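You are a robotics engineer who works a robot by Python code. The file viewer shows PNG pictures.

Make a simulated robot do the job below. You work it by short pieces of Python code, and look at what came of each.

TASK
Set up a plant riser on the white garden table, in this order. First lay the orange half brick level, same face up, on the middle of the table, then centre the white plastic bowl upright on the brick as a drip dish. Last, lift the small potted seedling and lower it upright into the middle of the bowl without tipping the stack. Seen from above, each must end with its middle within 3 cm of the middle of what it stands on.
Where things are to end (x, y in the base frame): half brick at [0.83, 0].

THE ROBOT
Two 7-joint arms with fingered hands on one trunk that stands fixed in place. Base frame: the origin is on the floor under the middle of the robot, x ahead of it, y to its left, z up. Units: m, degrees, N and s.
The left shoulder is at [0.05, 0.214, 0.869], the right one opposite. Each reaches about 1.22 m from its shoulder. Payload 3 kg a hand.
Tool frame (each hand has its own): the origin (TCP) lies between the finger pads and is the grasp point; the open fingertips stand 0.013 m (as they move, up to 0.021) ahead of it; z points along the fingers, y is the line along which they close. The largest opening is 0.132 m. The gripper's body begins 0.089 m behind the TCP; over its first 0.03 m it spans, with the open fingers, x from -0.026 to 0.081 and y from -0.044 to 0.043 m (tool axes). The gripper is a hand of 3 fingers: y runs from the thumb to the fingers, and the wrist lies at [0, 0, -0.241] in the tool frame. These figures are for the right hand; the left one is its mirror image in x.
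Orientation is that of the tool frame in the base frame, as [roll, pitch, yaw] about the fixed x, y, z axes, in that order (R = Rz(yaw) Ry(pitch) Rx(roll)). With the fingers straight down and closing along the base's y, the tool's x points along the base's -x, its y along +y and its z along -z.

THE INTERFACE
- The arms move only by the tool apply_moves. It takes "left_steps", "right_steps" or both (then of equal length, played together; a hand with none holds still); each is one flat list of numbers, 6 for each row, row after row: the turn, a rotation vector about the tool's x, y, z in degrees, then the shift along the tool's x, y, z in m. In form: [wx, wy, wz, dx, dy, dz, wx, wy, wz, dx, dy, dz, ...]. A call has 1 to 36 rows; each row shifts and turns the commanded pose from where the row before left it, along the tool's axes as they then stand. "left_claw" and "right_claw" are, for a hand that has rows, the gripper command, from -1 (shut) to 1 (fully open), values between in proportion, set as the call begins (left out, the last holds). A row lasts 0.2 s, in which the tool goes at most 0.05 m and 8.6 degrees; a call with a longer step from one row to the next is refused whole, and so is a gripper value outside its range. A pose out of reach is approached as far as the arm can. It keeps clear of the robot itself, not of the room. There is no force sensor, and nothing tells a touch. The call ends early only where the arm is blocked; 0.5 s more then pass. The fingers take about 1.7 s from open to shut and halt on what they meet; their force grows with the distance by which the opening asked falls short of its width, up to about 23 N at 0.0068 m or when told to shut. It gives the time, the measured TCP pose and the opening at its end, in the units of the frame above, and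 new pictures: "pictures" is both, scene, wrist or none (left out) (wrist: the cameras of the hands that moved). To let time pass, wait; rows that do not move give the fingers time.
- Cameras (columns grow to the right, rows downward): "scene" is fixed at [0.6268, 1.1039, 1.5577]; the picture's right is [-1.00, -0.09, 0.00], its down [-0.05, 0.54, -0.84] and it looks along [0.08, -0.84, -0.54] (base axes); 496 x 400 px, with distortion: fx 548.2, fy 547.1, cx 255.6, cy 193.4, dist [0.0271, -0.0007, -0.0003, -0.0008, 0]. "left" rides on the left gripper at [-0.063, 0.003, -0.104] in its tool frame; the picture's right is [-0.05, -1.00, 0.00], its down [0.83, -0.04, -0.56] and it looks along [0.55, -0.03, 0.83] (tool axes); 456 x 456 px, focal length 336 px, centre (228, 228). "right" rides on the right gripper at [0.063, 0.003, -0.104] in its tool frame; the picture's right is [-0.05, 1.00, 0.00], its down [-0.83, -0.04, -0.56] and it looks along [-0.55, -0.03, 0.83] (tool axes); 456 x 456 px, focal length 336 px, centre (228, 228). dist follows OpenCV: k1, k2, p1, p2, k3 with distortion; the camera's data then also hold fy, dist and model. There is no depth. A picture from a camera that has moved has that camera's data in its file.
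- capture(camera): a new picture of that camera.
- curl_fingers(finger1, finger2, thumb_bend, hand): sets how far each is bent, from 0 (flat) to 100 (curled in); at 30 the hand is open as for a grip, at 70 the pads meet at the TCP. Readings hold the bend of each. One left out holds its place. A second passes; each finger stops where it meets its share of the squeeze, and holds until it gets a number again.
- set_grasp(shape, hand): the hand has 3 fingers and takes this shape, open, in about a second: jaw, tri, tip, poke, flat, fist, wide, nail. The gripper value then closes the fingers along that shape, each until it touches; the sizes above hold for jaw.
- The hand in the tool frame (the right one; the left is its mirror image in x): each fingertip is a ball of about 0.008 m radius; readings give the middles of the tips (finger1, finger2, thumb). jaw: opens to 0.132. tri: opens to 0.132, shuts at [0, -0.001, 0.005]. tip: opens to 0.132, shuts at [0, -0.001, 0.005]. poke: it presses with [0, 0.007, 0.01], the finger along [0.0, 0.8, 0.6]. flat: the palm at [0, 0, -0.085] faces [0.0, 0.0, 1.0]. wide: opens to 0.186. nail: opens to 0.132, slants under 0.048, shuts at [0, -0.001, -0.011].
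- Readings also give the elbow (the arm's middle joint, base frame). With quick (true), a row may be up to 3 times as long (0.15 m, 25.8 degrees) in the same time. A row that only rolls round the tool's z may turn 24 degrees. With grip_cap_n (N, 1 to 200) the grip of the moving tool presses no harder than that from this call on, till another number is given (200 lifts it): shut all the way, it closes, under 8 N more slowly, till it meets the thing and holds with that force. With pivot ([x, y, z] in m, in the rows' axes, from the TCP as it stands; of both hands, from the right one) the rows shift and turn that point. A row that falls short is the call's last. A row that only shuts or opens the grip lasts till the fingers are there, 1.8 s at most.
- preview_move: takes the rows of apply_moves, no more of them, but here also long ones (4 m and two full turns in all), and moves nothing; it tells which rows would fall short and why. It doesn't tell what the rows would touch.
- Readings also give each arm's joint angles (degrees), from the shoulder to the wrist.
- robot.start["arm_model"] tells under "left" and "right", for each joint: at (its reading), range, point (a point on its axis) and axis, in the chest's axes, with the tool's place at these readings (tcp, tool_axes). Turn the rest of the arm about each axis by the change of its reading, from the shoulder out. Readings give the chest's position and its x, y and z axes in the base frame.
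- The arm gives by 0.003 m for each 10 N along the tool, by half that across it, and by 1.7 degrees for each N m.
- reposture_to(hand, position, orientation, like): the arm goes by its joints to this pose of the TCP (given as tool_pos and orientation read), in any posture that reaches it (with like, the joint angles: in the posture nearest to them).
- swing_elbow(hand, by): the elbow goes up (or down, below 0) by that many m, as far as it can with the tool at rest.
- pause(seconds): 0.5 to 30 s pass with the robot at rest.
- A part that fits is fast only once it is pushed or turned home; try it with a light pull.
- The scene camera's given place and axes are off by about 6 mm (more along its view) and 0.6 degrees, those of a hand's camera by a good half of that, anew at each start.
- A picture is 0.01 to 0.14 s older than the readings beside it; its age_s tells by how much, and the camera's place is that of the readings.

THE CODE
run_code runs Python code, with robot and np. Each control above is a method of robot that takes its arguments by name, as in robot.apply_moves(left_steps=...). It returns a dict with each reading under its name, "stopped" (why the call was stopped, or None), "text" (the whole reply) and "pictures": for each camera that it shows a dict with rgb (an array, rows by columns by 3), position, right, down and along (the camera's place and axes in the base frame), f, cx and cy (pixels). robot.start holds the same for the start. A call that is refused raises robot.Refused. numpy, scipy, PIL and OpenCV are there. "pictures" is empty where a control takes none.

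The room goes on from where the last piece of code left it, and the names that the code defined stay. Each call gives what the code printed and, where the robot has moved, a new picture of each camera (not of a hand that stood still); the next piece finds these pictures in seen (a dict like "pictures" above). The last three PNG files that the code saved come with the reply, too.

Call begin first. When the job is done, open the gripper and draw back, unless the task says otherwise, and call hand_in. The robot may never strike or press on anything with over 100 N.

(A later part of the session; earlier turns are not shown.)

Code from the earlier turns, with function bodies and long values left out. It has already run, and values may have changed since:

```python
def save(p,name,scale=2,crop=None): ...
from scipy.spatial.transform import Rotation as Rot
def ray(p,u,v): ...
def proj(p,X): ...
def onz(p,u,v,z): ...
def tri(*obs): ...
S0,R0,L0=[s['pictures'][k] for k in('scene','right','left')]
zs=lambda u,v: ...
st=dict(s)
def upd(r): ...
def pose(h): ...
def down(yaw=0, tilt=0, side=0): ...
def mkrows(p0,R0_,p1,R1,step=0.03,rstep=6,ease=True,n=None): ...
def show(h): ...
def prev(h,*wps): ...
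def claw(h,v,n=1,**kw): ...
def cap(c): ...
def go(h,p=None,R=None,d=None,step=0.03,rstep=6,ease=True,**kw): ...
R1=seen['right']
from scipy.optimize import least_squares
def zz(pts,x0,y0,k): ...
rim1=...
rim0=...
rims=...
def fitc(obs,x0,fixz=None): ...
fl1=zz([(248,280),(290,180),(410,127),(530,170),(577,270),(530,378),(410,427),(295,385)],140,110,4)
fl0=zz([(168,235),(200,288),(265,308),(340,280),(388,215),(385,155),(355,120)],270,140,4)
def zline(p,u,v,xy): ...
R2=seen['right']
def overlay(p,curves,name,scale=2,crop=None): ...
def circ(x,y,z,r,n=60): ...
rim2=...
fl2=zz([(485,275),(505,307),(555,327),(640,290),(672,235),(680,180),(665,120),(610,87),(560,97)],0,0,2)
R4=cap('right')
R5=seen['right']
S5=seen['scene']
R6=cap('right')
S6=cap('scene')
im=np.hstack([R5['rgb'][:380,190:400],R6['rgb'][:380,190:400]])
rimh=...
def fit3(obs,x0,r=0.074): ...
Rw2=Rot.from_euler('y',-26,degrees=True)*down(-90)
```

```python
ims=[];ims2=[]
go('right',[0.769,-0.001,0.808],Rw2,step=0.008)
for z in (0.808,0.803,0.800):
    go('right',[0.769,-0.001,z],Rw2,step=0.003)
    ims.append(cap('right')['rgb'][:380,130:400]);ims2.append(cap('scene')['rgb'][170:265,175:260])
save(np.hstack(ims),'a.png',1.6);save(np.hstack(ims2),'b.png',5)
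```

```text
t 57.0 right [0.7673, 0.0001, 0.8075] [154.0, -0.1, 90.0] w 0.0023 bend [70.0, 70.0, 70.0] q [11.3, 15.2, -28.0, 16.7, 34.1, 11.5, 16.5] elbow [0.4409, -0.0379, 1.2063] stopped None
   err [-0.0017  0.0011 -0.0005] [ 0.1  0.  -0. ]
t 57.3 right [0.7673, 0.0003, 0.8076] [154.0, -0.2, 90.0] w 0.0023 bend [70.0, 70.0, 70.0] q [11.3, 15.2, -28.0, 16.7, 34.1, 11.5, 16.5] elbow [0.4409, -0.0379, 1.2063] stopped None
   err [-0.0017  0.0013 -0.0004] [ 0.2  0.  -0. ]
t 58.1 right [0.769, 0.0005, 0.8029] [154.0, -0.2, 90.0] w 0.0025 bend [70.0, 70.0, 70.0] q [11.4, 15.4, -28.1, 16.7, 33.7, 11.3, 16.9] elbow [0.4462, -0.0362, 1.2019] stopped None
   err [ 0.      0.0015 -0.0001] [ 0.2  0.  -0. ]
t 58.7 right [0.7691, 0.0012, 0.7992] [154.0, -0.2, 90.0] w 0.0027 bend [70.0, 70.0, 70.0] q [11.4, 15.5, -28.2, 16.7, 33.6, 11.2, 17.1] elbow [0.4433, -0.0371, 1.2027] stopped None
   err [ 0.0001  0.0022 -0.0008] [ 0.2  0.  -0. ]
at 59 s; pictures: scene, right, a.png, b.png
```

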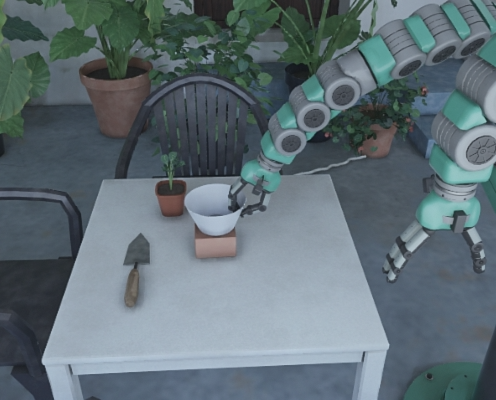

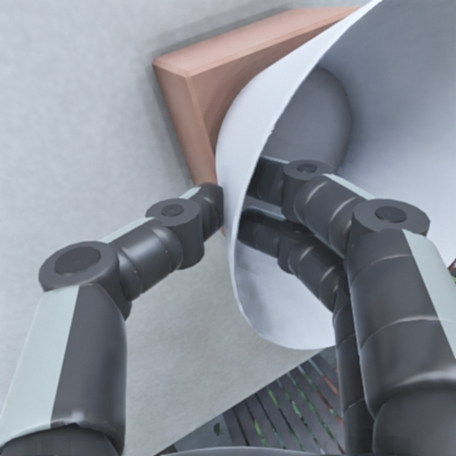

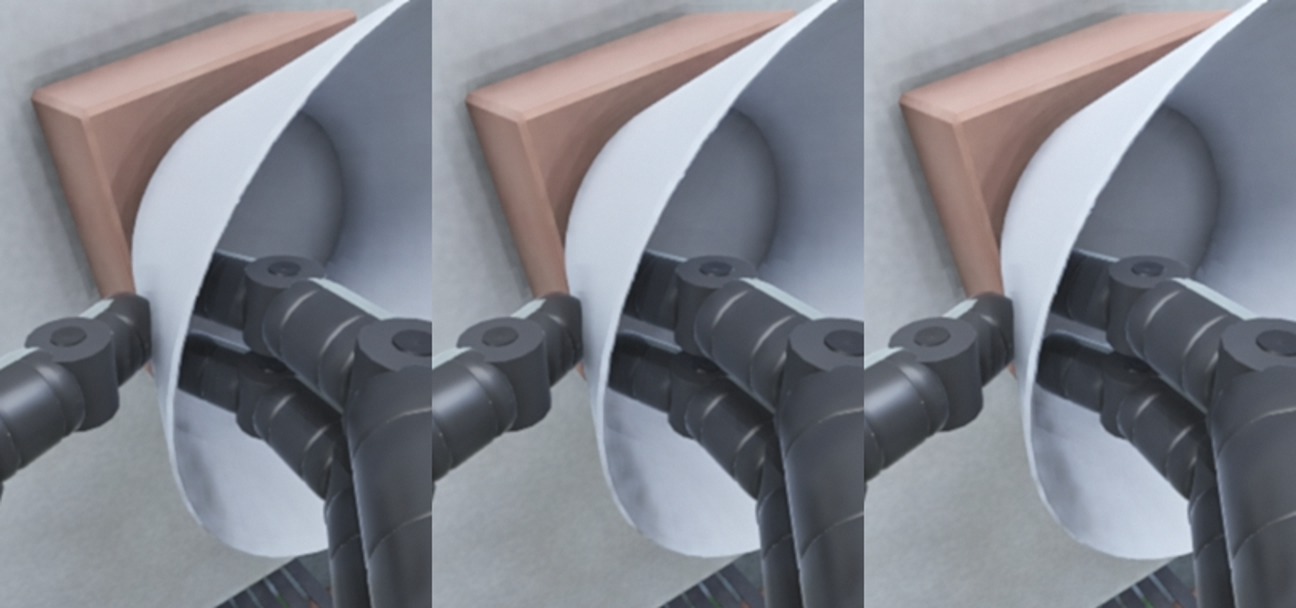

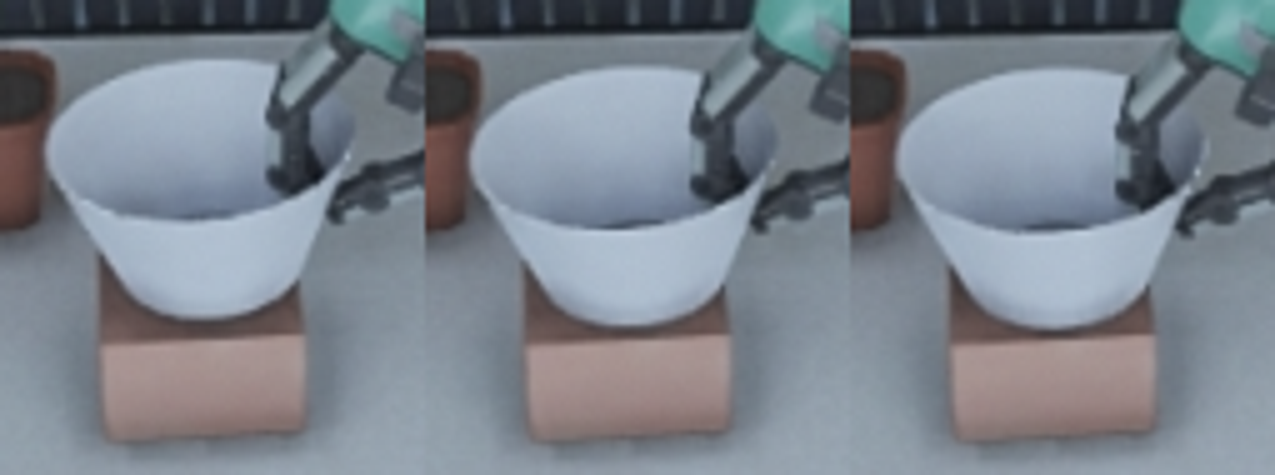

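```python
go('right',d=[0,0,-0.0007])
claw('right',-0.8,3)
claw('right',-0.35,3)
zw2=Rw2.apply([0,0,1])
go('right',d=-0.08*zw2,step=0.015)
save(cap('scene'),'b.png',8,(160,160,290,270))
```

```text
t 59.4 right [0.7692, 0.0, 0.7996] [154.0, -0.2, 90.0] w 0.0027 bend [70.0, 70.0, 70.0] q [11.4, 15.5, -28.2, 16.8, 33.7, 11.1, 16.9] elbow [0.4433, -0.0371, 1.2027] stopped None
   err [0.0002 0.001  0.0003] [ 0.2  0.  -0. ]
t 60.9 right [0.7692, 0.0001, 0.7996] [154.0, -0.2, 90.0] w 0.0131 bend [66.0, 66.0, 66.0] q [11.4, 15.5, -28.2, 16.8, 33.7, 11.1, 16.9] elbow [0.4433, -0.0371, 1.2027] stopped None
[[0.0119, 0.0144, 0.0053], [-0.0115, 0.0135, 0.0055], [0.0004, -0.0148, 0.0037]]
t 62.1 right [0.7692, 0.0001, 0.7996] [154.0, -0.2, 90.0] w 0.043 bend [57.0, 57.0, 57.0] q [11.4, 15.5, -28.2, 16.8, 33.7, 11.1, 16.9] elbow [0.4433, -0.0371, 1.2027] stopped None
[[0.0118, 0.0288, 0.0052], [-0.0126, 0.0286, 0.0056], [0.0005, -0.0293, 0.0042]]
t 64.3 right [0.734, 0.0004, 0.8707] [153.8, -0.2, 90.1] w 0.043 bend [57.0, 57.0, 57.0] q [4.2, 11.8, -24.9, 19.7, 41.0, 12.0, 8.1] elbow [0.4007, -0.0206, 1.2611] stopped None
   err [ 0.0001  0.0014 -0.0005] [ 0.2002 -0.1998  0.0997]
at 64 s; pictures: scene, right, b.png
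```

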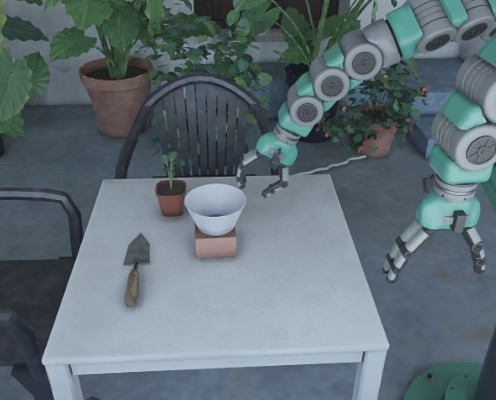

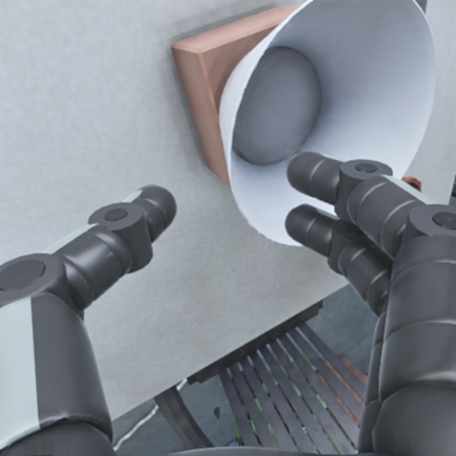

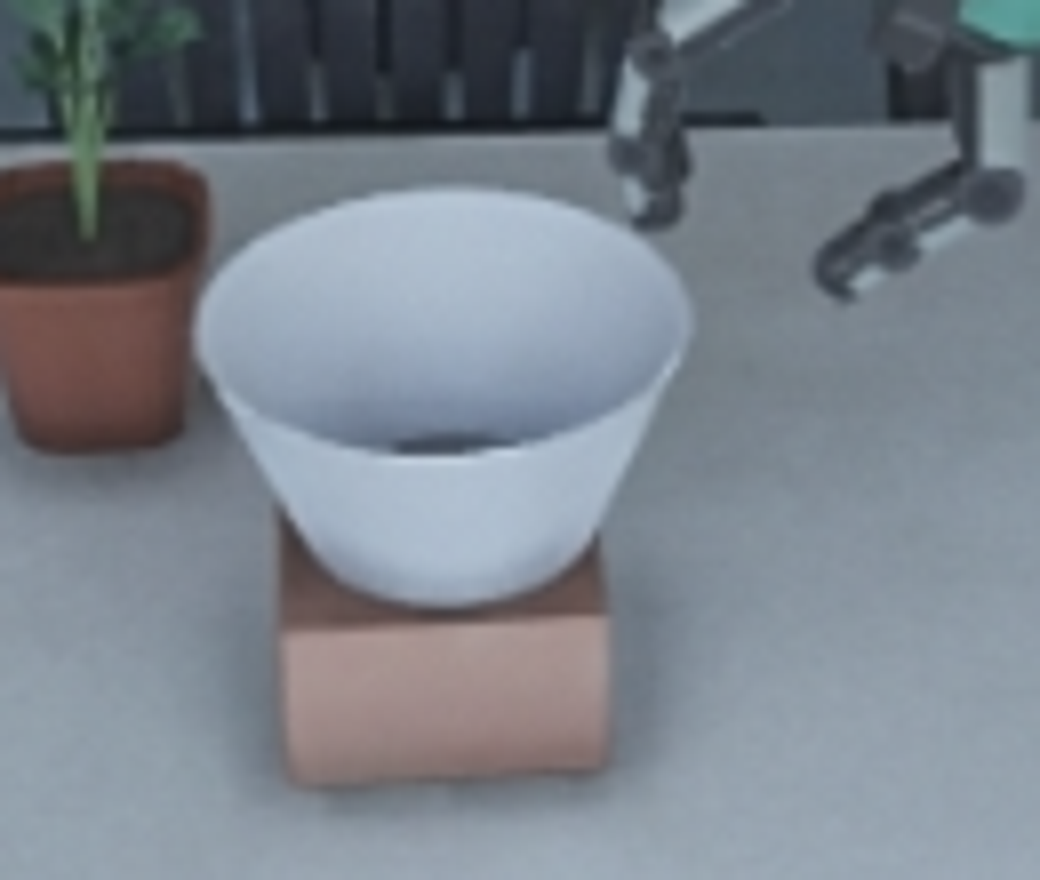

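```python
R7=seen['right'];S7=seen['scene']
go('right',[0.70,0.0,0.93],Rw2,step=0.03)
prev('right',([0.72,0.0,0.95],down(0,5)),([0.76,-0.17,0.93],down(10,20)))
go('right',[0.72,0.0,0.95],down(0,5),rstep=8,right_claw=1)
R8=cap('right');save(R8,'a.png',2)
go('right',[0.78,-0.175,0.90],down(10,20))
R9=cap('right');save(R9,'b.png',2)
```

```text
t 65.5 right [0.6997, 0.0004, 0.929] [153.8, -0.2, 90.1] w 0.043 bend [57.0, 57.0, 57.0] q [1.8, 8.8, -24.8, 21.0, 45.8, 13.8, 4.2] elbow [0.3525, -0.0114, 1.3045] stopped None
   err [-0.0003  0.0004 -0.001 ] [ 0.2002 -0.1998  0.0997]
every row is in reach
right fingertips at the last pose, as now bent (base frame): [[0.746, -0.143, 0.922], [0.768, -0.139, 0.93], [0.767, -0.199, 0.927]]
t 69.5 right [0.7205, 0.0014, 0.9501] [179.9, 5.0, -179.9] w 0.1317 bend [29.0, 30.0, 27.0] q [9.3, 15.8, -18.7, 9.4, 22.7, 28.0, -70.6] elbow [0.4629, -0.0779, 1.2956] stopped None
   err [0.0005 0.0014 0.0001] [0.0996 0.0001 0.1087]
t 71.8 right [0.7793, -0.1746, 0.8993] [179.5, 19.9, -169.8] w 0.1317 bend [29.0, 30.0, 27.0] q [10.9, 13.9, -11.0, 18.0, 24.9, 15.4, -107.6] elbow [0.473, -0.1819, 1.2946] stopped None
   err [-0.0007  0.0004 -0.0007] [0.4452 0.1809 0.3706]
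at 72 s; pictures: scene, right, a.png, b.png
```

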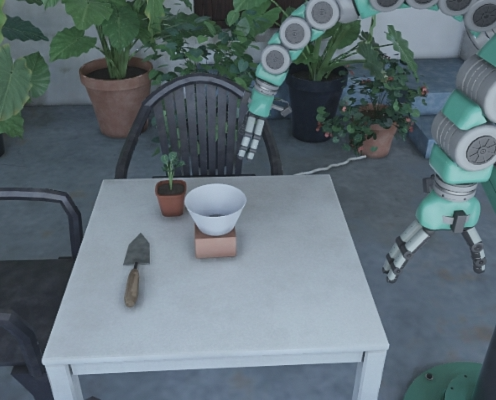

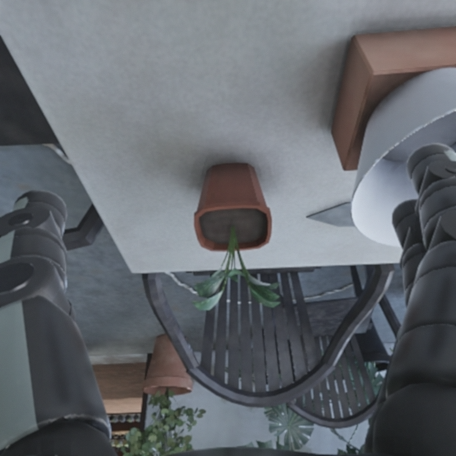

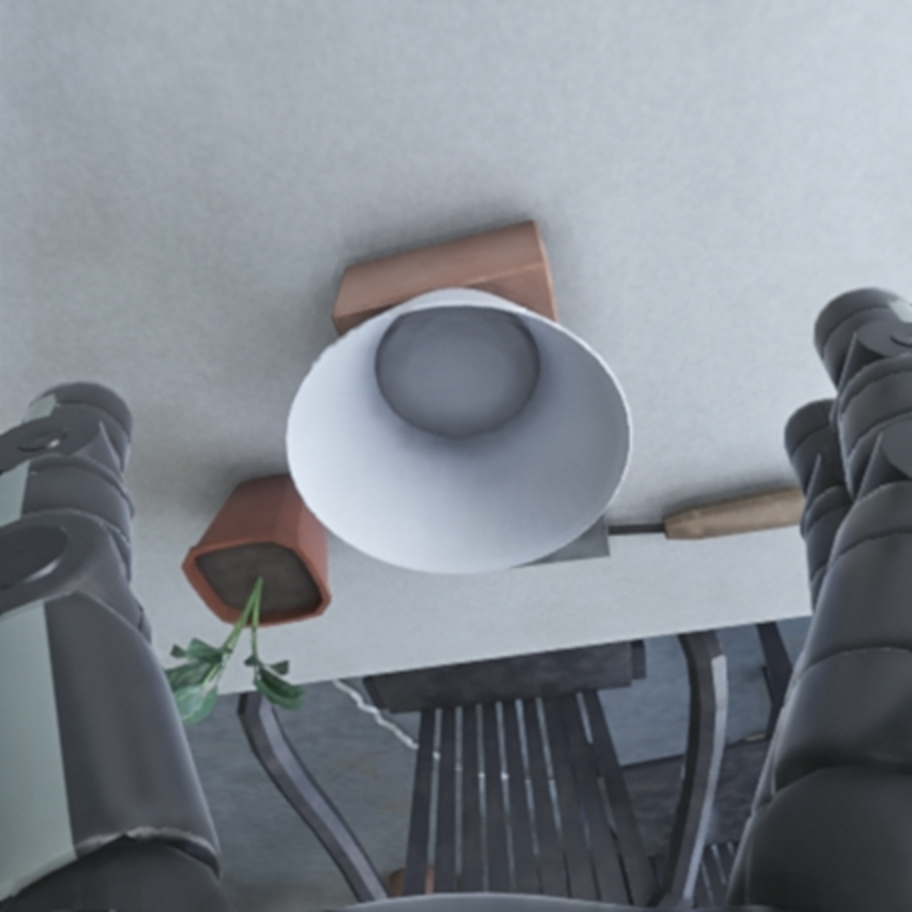

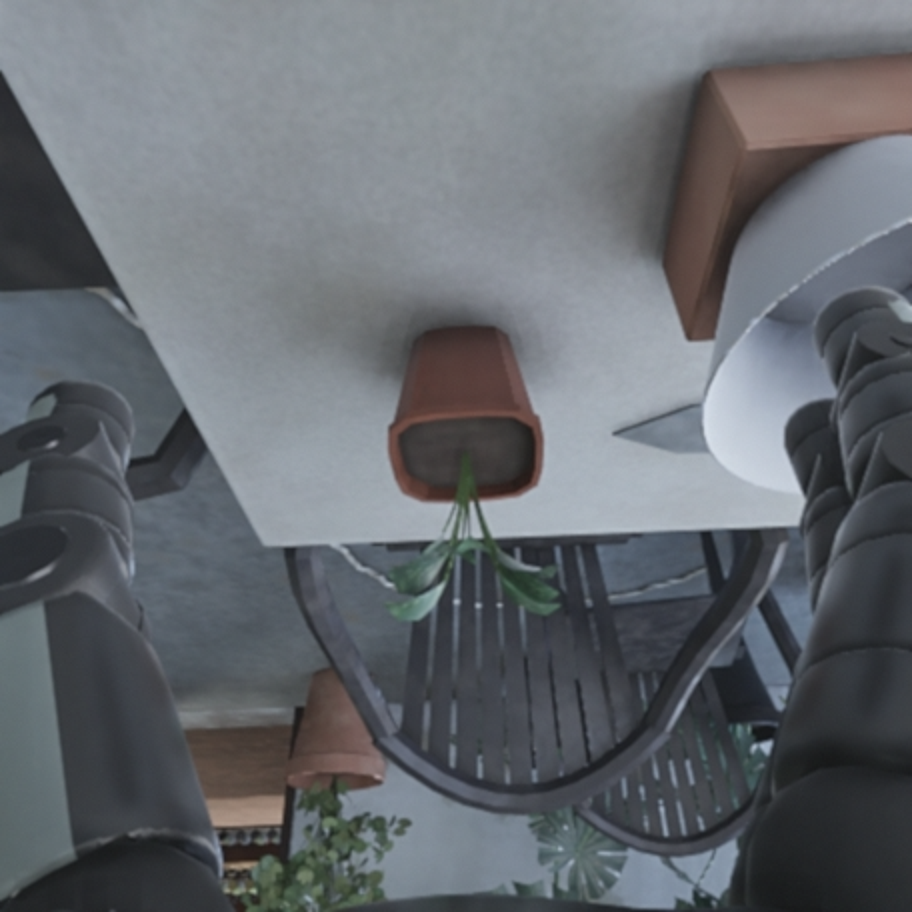

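```python
rim8=zz([(287,440),(300,385),(350,333),(400,307),(455,300),(520,308),(580,340),(620,385),(633,435),(615,495),(560,548),(460,574),(370,555),(310,505)],0,0,2)
fl8=zz([(376,370),(400,322),(510,320),(540,368),(515,417),(460,436),(402,418)],0,0,2)
rims2=zz([(196,330),(225,270),(320,210),(450,186),(570,203),(660,255),(692,320),(655,392),(560,443),(440,460),(320,446),(230,398)],160,160,8)
print(fitc([(R8,rim8),(S7,rims2)],[.83,0,.82,.075]))
print(fitc([(R8,rim8)],[.83,0,.82,.075],0.821),fitc([(R8,fl8)],[.83,0,.745,.04],0.745))
print('brick',onz(R8,168,157.5,.742),onz(R8,273,130,.742))
print('stem',tri((R9,232.5,228),(R8,130,289),(R1,*zz([(262,388)],230,300,5)[0]),(S0,*zz([(248,400)],140,140,8)[0])))
save(R9,'a.png',6,(170,150,300,320))
save(R8,'b.png',6,(70,225,190,375))
```

```text
(array([ 0.8271, -0.0028,  0.8238,  0.0741]), np.float64(0.003228877339912728))
(array([ 0.8298, -0.0027,  0.8198,  0.0737]), np.float64(0.0008176117812126737)) (array([ 0.834 , -0.0032,  0.7452,  0.0417]), np.float64(0.0013311310681837843))
brick [ 0.7989 -0.0617  0.742 ] [0.7758 0.0415 0.742 ]
stem (array([ 0.9736, -0.1389,  0.757 ]), [0.0038, 0.0018, 0.0038, 0.0013])
at 72 s; pictures: a.png, b.png
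```

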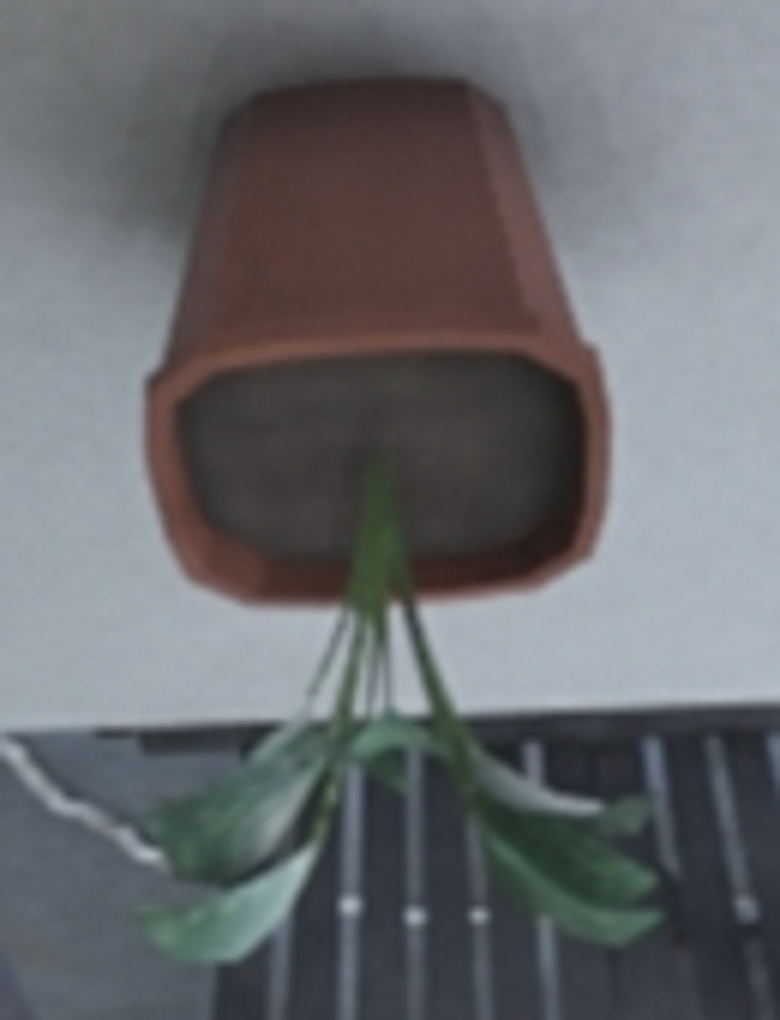

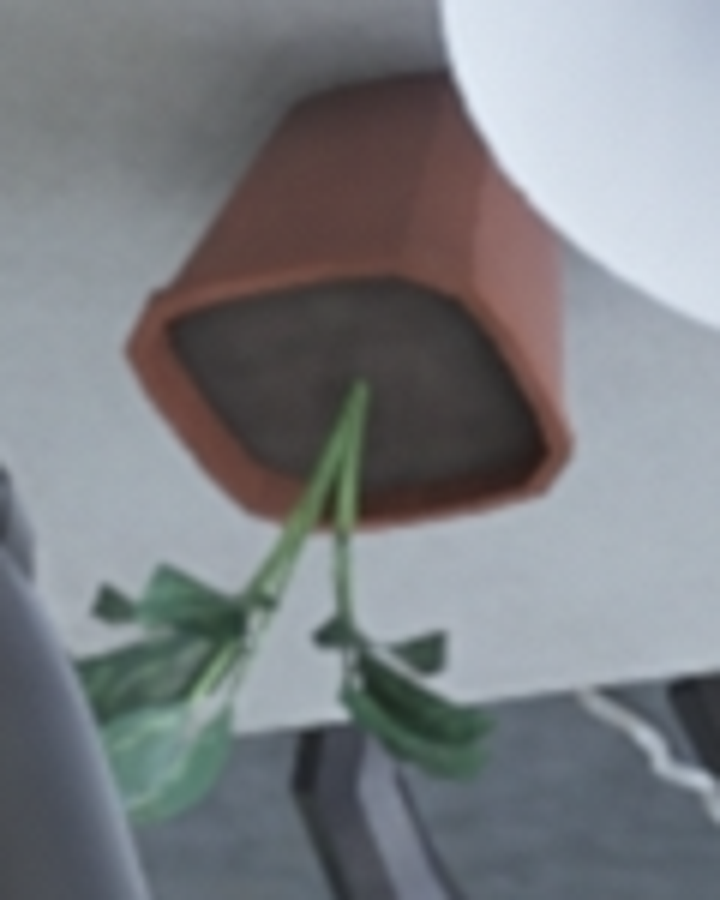

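```python
# calibrate right camera offsets (in camera frame) against brick corners + fingertips + shared features
def fix(p,x):
    M=np.stack([p['right'],p['down'],p['along']],1);M2=M@Rot.from_rotvec(x[3:6]).as_matrix()
    q=dict(p);q['position']=p['position']+M@x[:3];q['right'],q['down'],q['along']=M2.T;return q
bk=np.array([[0.7703,0.0438,0.742],[0.792,-0.0627,0.742],[0.8893,-0.0429,0.742]])
z6=lambda u,v:zz([(u,v)],170,150,6)[0]; z8=lambda u,v:zz([(u,v)],70,225,6)[0]
known=[(R1,bk[1],(363.5,259)),(R1,bk[2],(366,324)),(R8,bk[1],(167,158)),(R8,bk[0],(273,130)),(R9,bk[1],(373,74)),(R9,bk[2],(345,169)),(R7,bk[0],(200,53))]
Mc=np.stack([R2['right'],R2['down'],R2['along']],1)
pR2=np.array([0.6343,-0.1775,0.8124]);RR2=Rot.from_euler('xyz',[159,0,90],degrees=True)
for t,uv in zip([[0.012,0.031,0.005],[-0.012,0.031,0.005],[0,-0.0316,0.004]],[(314,172),(309,224.5),(149,207)]): known.append((R2,pR2+RR2.apply(t),uv))
def res(x):
    out=[(proj(fix(p,x),X)[0]-uv)/(1+0.0015*336/np.linalg.norm(X-p['position'])) for p,X,uv in known]
    return np.concatenate(out+[x[:3]/0.004,x[3:]/0.007])
q=least_squares(res,np.zeros(6));xr=q.x;print(xr[:3],np.degrees(xr[3:]),q.fun.round(1))
F=lambda p:fix(p,xr)
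print('bowl',fitc([(F(R8),rim8),(S7,rims2)],[.83,0,.82,.075]),fitc([(F(R1),rim1),(F(R2),rim2),(F(R0),rim0)],[.726,-.18,.757,.075]),fitc([(F(R1),fl1),(F(R2),fl2),(F(R0),fl0)],[.726,-.18,.68,.04]))
print('stem',tri((F(R9),*z6(377,460)),(F(R8),*z8(361,381)),(F(R1),*zz([(262,388)],230,300,5)[0]),(S0,*zz([(248,400)],140,140,8)[0])))
for a,b in [((187,578),(250,512)),((247,603),(335,533)),((590,555),(573,448)),((535,585),(545,495)),((147,400),(127,350))]:
    print('rimpt',tri((F(R9),*z6(*a)),(F(R8),*z8(*b))))
for z in (0.764,0.768):
  print(z,np.array([onz(F(R9),*z6(*a),z) for a in [(145,440),(187,578),(247,603),(390,606),(535,585),(590,555),(611,430),(595,370),(535,338),(375,337),(210,355),(150,395)]]))
print('base',[onz(F(R9),*z6(*a),0.681) for a in [(222,125),(255,92),(465,78),(500,105)]])
print('leaf',tri((F(R9),*z6(662,918)),(F(R8),*z8(480,775))),tri((F(R9),*z6(648,800)),(F(R8),*z8(445,632))),tri((F(R9),*z6(235,962)),(F(R8),*z8(150,822))))
def ontoolx(p,pos,R,u,v,x):
    o,d=ray(p,u,v);o=R.inv().apply(o-pos);d=R.inv().apply(d);return o+d*(x-o[0])/d[0]
print('joints w=.046',[ontoolx(F(R2),pR2,RR2,u/2,v/2,x) for u,v,x in [(742,336,.021),(897,440,.022),(222,428,.009),(30,548,.010)]])
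```

```text
[-0.003   0.0029 -0.0078] [ 0.8306  0.1653 -0.1585] [-0.6  0.2 -0.3  0.1  1.1 -1.2  1.5 -0.3  0.3 -1.8  0.2 -0.1 -2.7 -0.2
 -0.2  1.  -0.2  1.2  0.8  1.2 -0.8  0.7 -1.9  2.1  0.4 -0.4]
bowl (array([ 0.8266, -0.0049,  0.8225,  0.0752]), np.float64(0.0024235242224631)) (array([ 0.7249, -0.1792,  0.7652,  0.074 ]), np.float64(0.00583146993271072)) (array([ 0.7279, -0.1777,  0.6867,  0.0434]), np.float64(0.0052445581339190875))
stem (array([ 0.9725, -0.141 ,  0.7549]), [0.0022, 0.0011, 0.0033, 0.0022])
rimpt (array([ 1.0108, -0.1748,  0.7582]), [0.001, 0.001])
rimpt (array([ 1.0291, -0.1612,  0.7509]), [0.0012, 0.0012])
rimpt (array([ 0.993 , -0.0975,  0.7589]), [0.0016, 0.0016])
rimpt (array([ 1.0068, -0.1059,  0.7587]), [0.0003, 0.0003])
rimpt (array([ 0.9541, -0.1856,  0.7602]), [0.0008, 0.0008])
0.764 [[ 0.9618 -0.1856  0.764 ]
 [ 1.004  -0.1753  0.764 ]
 [ 1.0115 -0.163   0.764 ]
 [ 1.0098 -0.1349  0.764 ]
 [ 0.9996 -0.1079  0.764 ]
 [ 0.9885 -0.0995  0.764 ]
 [ 0.9504 -0.1045  0.764 ]
 [ 0.9347 -0.1111  0.764 ]
 [ 0.9277 -0.1229  0.764 ]
 [ 0.9303 -0.1493  0.764 ]
 [ 0.9378 -0.1761  0.764 ]
 [ 0.9493 -0.1854  0.764 ]]
0.768 [[ 0.9567 -0.1857  0.768 ]
 [ 0.9981 -0.1756  0.768 ]
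 [ 1.0055 -0.1636  0.768 ]
 [ 1.0038 -0.136   0.768 ]
 [ 0.9938 -0.1094  0.768 ]
 [ 0.9829 -0.1011  0.768 ]
 [ 0.9455 -0.1061  0.768 ]
 [ 0.9301 -0.1125  0.768 ]
 [ 0.9232 -0.1241  0.768 ]
 [ 0.9258 -0.1501  0.768 ]
 [ 0.9331 -0.1763  0.768 ]
 [ 0.9444 -0.1855  0.768 ]]
base [array([ 0.9634, -0.1733,  0.681 ]), array([ 0.9539, -0.1675,  0.681 ]), array([ 0.9455, -0.1267,  0.681 ]), array([ 0.9518, -0.1185,  0.681 ])]
leaf (array([ 0.9755, -0.0988,  0.8461]), [0.0015, 0.0015]) (array([ 0.9547, -0.1043,  0.8332]), [0.0012, 0.0012]) (array([ 0.9926, -0.1657,  0.8459]), [0.001, 0.001])
joints w=.046 [array([ 0.021 ,  0.0459, -0.0095]), array([ 0.022 ,  0.0519, -0.0438]), array([ 0.009 , -0.0419, -0.0113]), array([ 0.01  , -0.0582, -0.0431])]
at 72 s; pictures: none, as the robot has not moved
```

```python
claw('right',0.24,6,grip_cap_n=200)
Ra=cap('right');pa,RRa=pose('right');save(Ra,'a.png',2)
claw('right',0.40,4)
Rb_=cap('right');save(Rb_,'b.png',2)
for th in (30,35,40,45,55):
    print('--',th);Rp=down(11,th);zp=Rp.apply([0,0,1]);g=np.array([0.972,-0.141,0.757])
    prev('right',(g-0.09*zp,Rp),(g,Rp),(g+[0,0,0.17],Rp),([0.83,0,0.927],Rp),([0.83,0,0.82],Rp))
```

```text
t 74.4 right [0.7792, -0.1742, 0.8995] [179.8, 20.0, -170.0] w 0.0804 bend [45.0, 45.0, 46.0] q [10.9, 13.9, -11.1, 18.0, 24.8, 15.4, -107.5] elbow [0.4652, -0.1807, 1.2972] stopped None
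[[0.0134, 0.0485, 0.0054], [-0.0123, 0.049, 0.0047], [-0.0003, -0.0502, 0.0041]]
t 75.8 right [0.7792, -0.1742, 0.8994] [179.8, 20.0, -170.0] w 0.0907 bend [42.0, 42.0, 43.0] q [10.9, 13.9, -11.1, 18.0, 24.8, 15.4, -107.5] elbow [0.4652, -0.1807, 1.2972] stopped None
[[0.0118, 0.0535, 0.0047], [-0.0121, 0.0544, 0.0058], [-0.0003, -0.0553, 0.0052]]
-- 30
every row is in reach
right fingertips at the last pose, as now bent (base frame): [[0.813, 0.051, 0.809], [0.833, 0.055, 0.821], [0.844, -0.054, 0.816]]
-- 35
every row is in reach
right fingertips at the last pose, as now bent (base frame): [[0.814, 0.052, 0.809], [0.833, 0.056, 0.822], [0.844, -0.053, 0.816]]
-- 40
every row is in reach
right fingertips at the last pose, as now bent (base frame): [[0.815, 0.052, 0.808], [0.833, 0.056, 0.824], [0.845, -0.053, 0.816]]
-- 45
every row is in reach
right fingertips at the last pose, as now bent (base frame): [[0.816, 0.052, 0.808], [0.833, 0.055, 0.825], [0.845, -0.053, 0.817]]
-- 55
every row is in reach
right fingertips at the last pose, as now bent (base frame): [[0.818, 0.053, 0.807], [0.832, 0.055, 0.827], [0.846, -0.053, 0.817]]
at 76 s; pictures: scene, right, a.png, b.png
```

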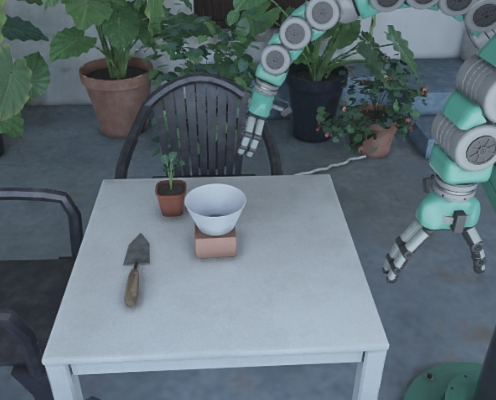

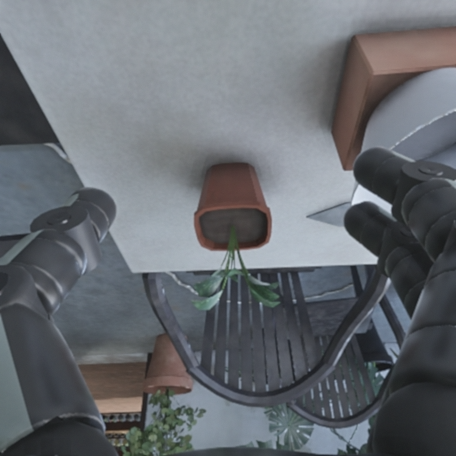

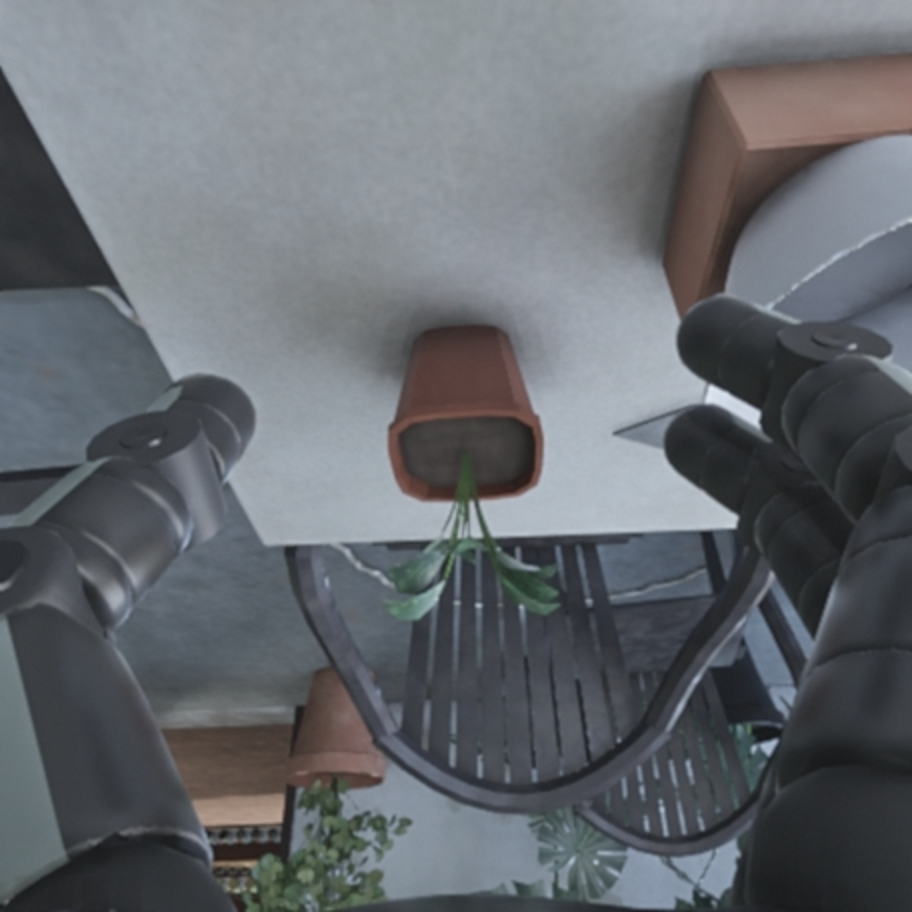

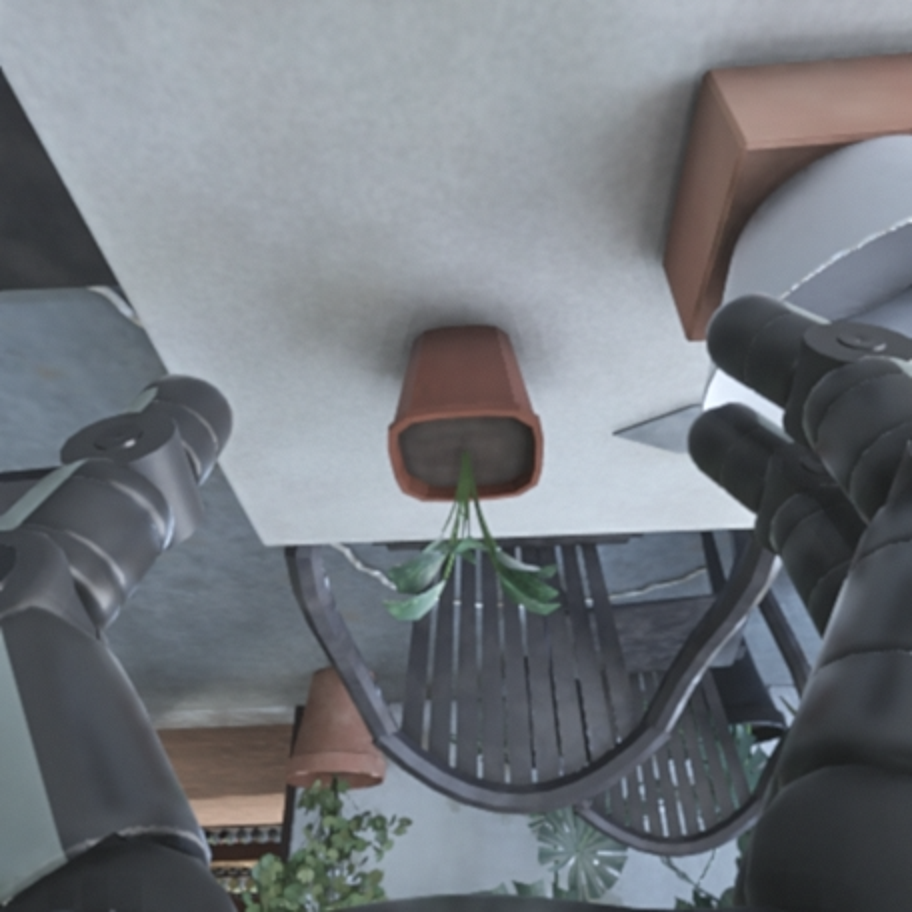

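```python
for P,pts in ((Ra,[(835,339,.021),(143,437,.009),(-5,562,.01)]),(Rb_,[(859,340,.021),(117,440,.009)])):
    print([ontoolx(F(P),pa,RRa,u/2,v/2,x) for u,v,x in pts],[ontoolx(P,pa,RRa,u/2,v/2,x) for u,v,x in pts])
def clear(th,depth,w,back=0,potrim=0.826,bowlrim=0.822):
    # depth: thumb ball centre below pot rim
    R=down(0,th);o=np.array([-back,0,potrim-depth])-R.apply([0,0,0.005]);out=[]
    e=w/2+0.008
    for x in (0.012,0,-0.012):
        ch=np.array([[x,e,0.005],[x,e+0.012,-0.012],[x,0.04+0.47*e,-0.045],[x,0.028,-0.092]]);rad=[0.008,0.0105,0.0115,0.011];m=9
        for i in range(3):
            for t in np.linspace(0,1,15):
                X=o+R.apply(ch[i]*(1-t)+ch[i+1]*t);r=np.hypot(X[0],X[1])
                zs_=np.linspace(0,0.06,61);dd=np.hypot(r-(0.073-0.385*zs_),X[2]-(bowlrim-zs_)).min()-(rad[i]*(1-t)+rad[i+1]*t);m=min(m,dd)
        out.append(round(m*1000,1))
    return out
for th in (25,30,35,45):
    for depth in (0.008,0.011,0.014):
        print(th,depth,'upper finger depth',round(depth-0.012*np.sin(np.radians(th)),4),clear(th,depth,0.078),clear(th,depth,0.088))
```

```text
[array([ 0.021 ,  0.0564, -0.0158]), array([ 0.009 , -0.0548, -0.0163]), array([ 0.01  , -0.0609, -0.0481])] [array([ 0.021 ,  0.0544, -0.0161]), array([ 0.009 , -0.0491, -0.0145]), array([ 0.01  , -0.0553, -0.044 ])]
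[array([ 0.021 ,  0.0597, -0.0164]), array([ 0.009 , -0.0589, -0.0168])] [array([ 0.021 ,  0.0575, -0.0166]), array([ 0.009 , -0.0531, -0.0149])]
25 0.008 upper finger depth 0.0029 [np.float64(2.5), np.float64(7.2), np.float64(10.9)] [np.float64(-1.4), np.float64(3.7), np.float64(7.3)]
25 0.011 upper finger depth 0.0059 [np.float64(1.2), np.float64(5.5), np.float64(8.9)] [np.float64(-3.2), np.float64(1.5), np.float64(5.3)]
25 0.014 upper finger depth 0.0089 [np.float64(0.2), np.float64(4.1), np.float64(6.9)] [np.float64(-4.3), np.float64(-0.3), np.float64(3.2)]
30 0.008 upper finger depth 0.002 [np.float64(1.5), np.float64(6.7), np.float64(11.2)] [np.float64(-2.7), np.float64(3.1), np.float64(7.7)]
30 0.011 upper finger depth 0.005 [np.float64(0.4), np.float64(5.0), np.float64(9.1)] [np.float64(-4.0), np.float64(0.9), np.float64(5.6)]
30 0.014 upper finger depth 0.008 [np.float64(-0.6), np.float64(3.7), np.float64(7.1)] [np.float64(-5.1), np.float64(-0.8), np.float64(3.5)]
35 0.008 upper finger depth 0.0011 [np.float64(0.7), np.float64(6.0), np.float64(11.4)] [np.float64(-3.7), np.float64(2.4), np.float64(8.0)]
35 0.011 upper finger depth 0.0041 [np.float64(-0.4), np.float64(4.4), np.float64(9.2)] [np.float64(-4.8), np.float64(0.3), np.float64(5.8)]
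35 0.014 upper finger depth 0.0071 [np.float64(-1.4), np.float64(3.2), np.float64(7.2)] [np.float64(-5.9), np.float64(-1.4), np.float64(3.6)]
45 0.008 upper finger depth -0.0005 [np.float64(-1.4), np.float64(4.6), np.float64(11.1)] [np.float64(-5.2), np.float64(0.7), np.float64(8.1)]
45 0.011 upper finger depth 0.0025 [np.float64(-2.9), np.float64(3.2), np.float64(8.9)] [np.float64(-6.4), np.float64(-1.2), np.float64(5.7)]
45 0.014 upper finger depth 0.0055 [np.float64(-4.5), np.float64(2.1), np.float64(6.9)] [np.float64(-7.6), np.float64(-2.4), np.float64(3.3)]
at 76 s; pictures: none, as the robot has not moved
```

```python
def clear(th,depth,w,back=0,potrim=0.826,bowlrim=0.822):
    R=down(0,th);o=np.array([-back,0,potrim-depth])-R.apply([0,0,0.005]);out=[]
    e=w/2+0.008
    for x in (0.012,0,-0.012):
        ch=np.array([[x,e,0.005],[x,e+0.006,-0.016],[x,0.037+0.47*e,-0.046],[x,0.028,-0.092]]);rad=[0.008,0.0105,0.0115,0.011];m=9
        for i in range(3):
            for t in np.linspace(0,1,15):
                X=o+R.apply(ch[i]*(1-t)+ch[i+1]*t);r=np.hypot(X[0],X[1])
                zs_=np.linspace(0,0.06,61);dd=np.hypot(r-(0.073-0.385*zs_),X[2]-(bowlrim-zs_)).min()-(rad[i]*(1-t)+rad[i+1]*t);m=min(m,dd)
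        out.append(float(round(m*1000,1)))
    return out
for th in (25,30,35,40):
    for depth in (0.010,0.013,0.016):
        print(th,depth,'upper',round(depth-0.012*np.sin(np.radians(th)),4),clear(th,depth,0.078),clear(th,depth,0.088))
Rp=down(11,35);zp=Rp.apply([0,0,1]);fw=Rot.from_euler('z',11,degrees=True).apply([1,0,0])
g=np.array([0.972,-0.141,0.750])-0.005*zp
go('right',g-0.085*fw+[0,0,0.04],Rp,step=0.025,right_claw=0.75)
save(cap('right'),'a.png',2);save(cap('scene'),'b.png',6,(130,100,290,240))
```

```text
25 0.01 upper 0.0049 [7.8, 12.6, 14.8] [3.7, 8.2, 10.2]
25 0.013 upper 0.0079 [6.6, 11.2, 13.7] [2.2, 6.9, 9.1]
25 0.016 upper 0.0109 [5.4, 10.0, 12.6] [1.2, 5.5, 8.0]
30 0.01 upper 0.004 [6.6, 12.0, 15.2] [2.4, 7.8, 10.6]
30 0.013 upper 0.007 [5.3, 10.6, 14.0] [1.2, 6.3, 9.5]
30 0.016 upper 0.01 [4.0, 9.4, 12.8] [0.2, 4.9, 8.3]
35 0.01 upper 0.0031 [5.3, 11.3, 15.5] [1.3, 7.2, 10.9]
35 0.013 upper 0.0061 [3.8, 9.9, 14.2] [0.1, 5.5, 9.7]
35 0.016 upper 0.0091 [2.3, 8.6, 12.8] [-1.1, 4.2, 8.4]
40 0.01 upper 0.0023 [3.7, 10.4, 15.6] [0.2, 6.3, 11.2]
40 0.013 upper 0.0053 [2.0, 9.0, 14.1] [-1.3, 4.7, 9.8]
40 0.016 upper 0.0083 [0.3, 7.6, 12.6] [-2.7, 3.5, 8.3]
t 78.3 right [0.8849, -0.1559, 0.7934] [180.0, 35.0, -168.9] w 0.1156 bend [35.0, 35.0, 35.0] q [5.2, 19.4, -6.3, 17.4, 28.1, 6.1, -117.4] elbow [0.5351, -0.1919, 1.1883] stopped None
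   err [-0.0008  0.0019 -0.0007] [0.  0.  0.1]
at 78 s; pictures: scene, right, a.png, b.png
```

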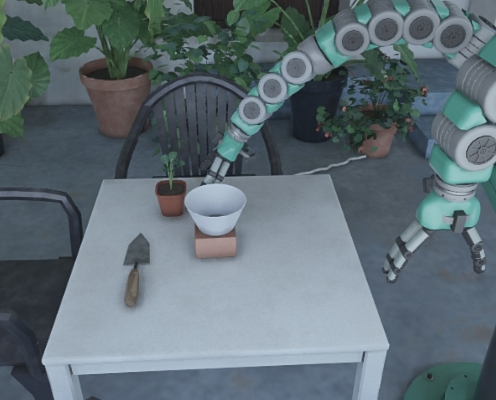

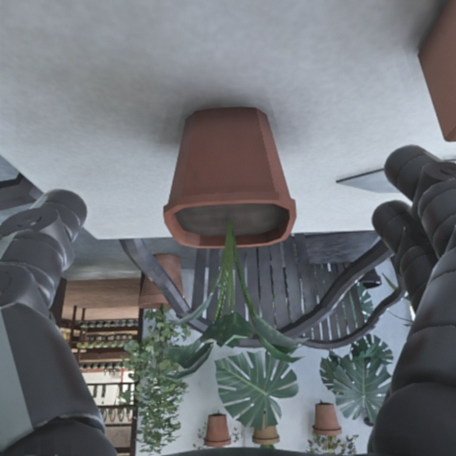

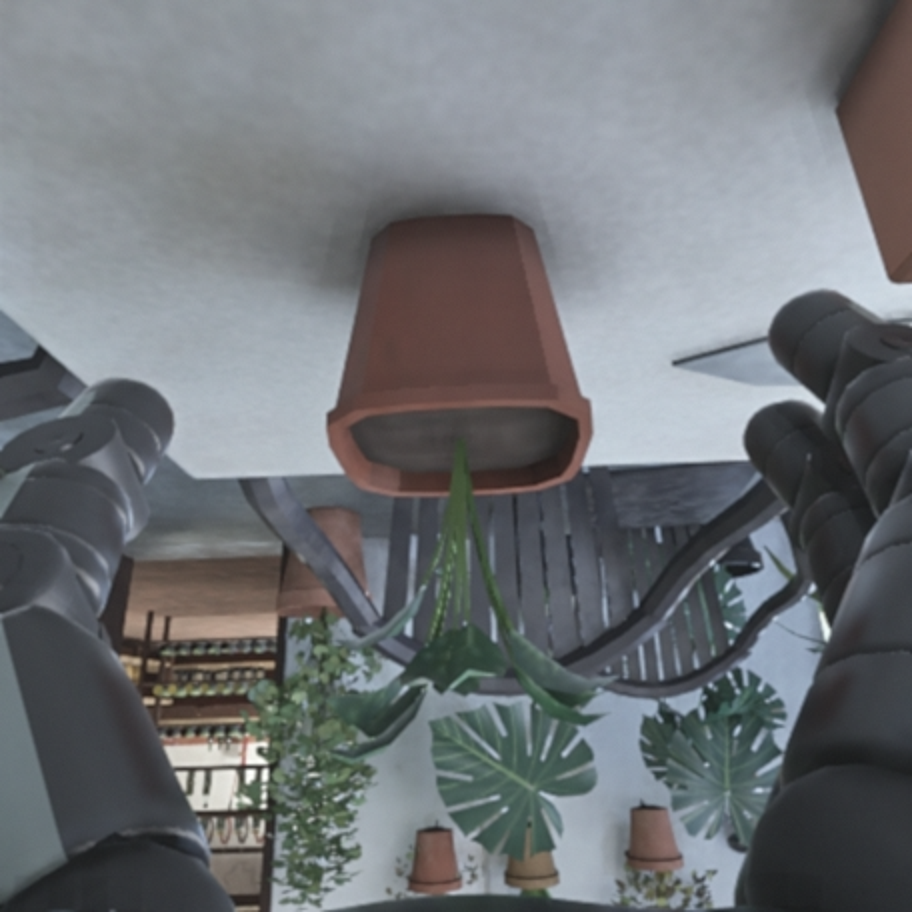

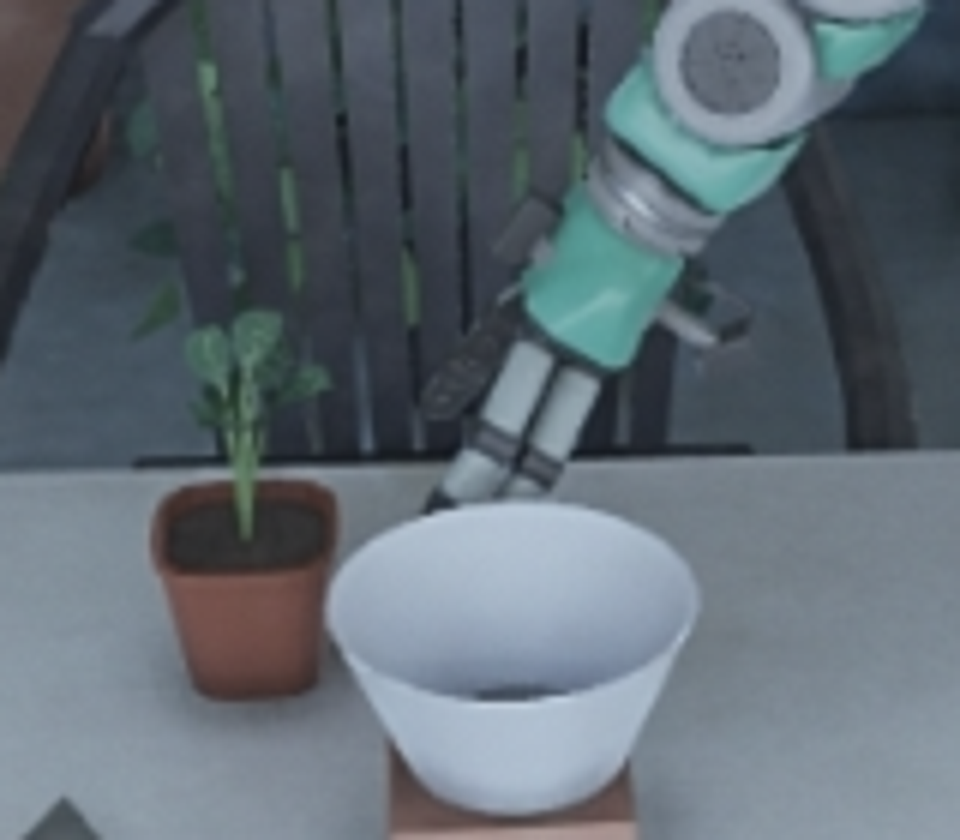

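```python
R10=seen['right'];S10=seen['scene']
save(np.hstack([S7['rgb'][175:265,175:260],S10['rgb'][175:265,175:260]]),'b.png',6)
save(R10,'a.png',5,(150,95,320,390))
z2=lambda u,v:zz([(u,v)],0,0,2)[0]
for a,b in [((187,578),(352,482)),((247,603),(395,496)),((590,555),(578,474)),((535,585),(540,490)),((535,338),(548,398)),((210,355),(372,405)),((377,460),(461,441)),((465,78),(514,215)),((255,92),(390,224))]:
    print('pt',tri((F(R9),*z6(*a)),(F(R10),*z2(*b))),tri((R9,*z6(*a)),(R10,*z2(*b)))[0])
zS=lambda u,v:zz([(u,v)],130,100,6)[0]
print('near leaf',tri((F(R10),*z2(458,680)),(S10,*zS(330,380))))
print('left leaf',tri((F(R10),*z2(608,713)),(F(R9),*z6(662,918))),'top',tri((F(R10),*z2(355,762)),(F(R9),*z6(235,962))))
```

```text
pt (array([ 1.0061, -0.1774,  0.7622]), [0.0022, 0.0022]) [ 1.0138 -0.1742  0.7597]
pt (array([ 1.0083, -0.1634,  0.7661]), [0.0001, 0.0001]) [ 1.0157 -0.1603  0.7639]
pt (array([ 0.9904, -0.0983,  0.7623]), [0.0006, 0.0006]) [ 0.997  -0.0953  0.7606]
pt (array([ 0.997 , -0.1095,  0.7662]), [0.0009, 0.0009]) [ 1.0038 -0.1065  0.7643]
pt (array([ 0.9311, -0.124 ,  0.7619]), [0.002, 0.002]) [ 0.938  -0.1207  0.7591]
pt (array([ 0.9388, -0.1754,  0.7632]), [0.0006, 0.0006]) [ 0.9464 -0.1719  0.7597]
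pt (array([ 0.9683, -0.144 ,  0.7602]), [0.0006, 0.0006]) [ 0.9755 -0.1407  0.7576]
pt (array([ 0.9318, -0.1309,  0.6973]), [0.0008, 0.0008]) [ 0.9391 -0.1274  0.695 ]
pt (array([ 0.931 , -0.1701,  0.7063]), [0.0006, 0.0006]) [ 0.9407 -0.1664  0.7013]
near leaf (array([ 0.9315, -0.1535,  0.8366]), [0.0006, 0.0006])
left leaf (array([ 0.9768, -0.0994,  0.8443]), [0.0015, 0.0015]) top (array([ 0.9714, -0.1721,  0.8558]), [0.0043, 0.0043])
at 78 s; pictures: b.png, a.png
```

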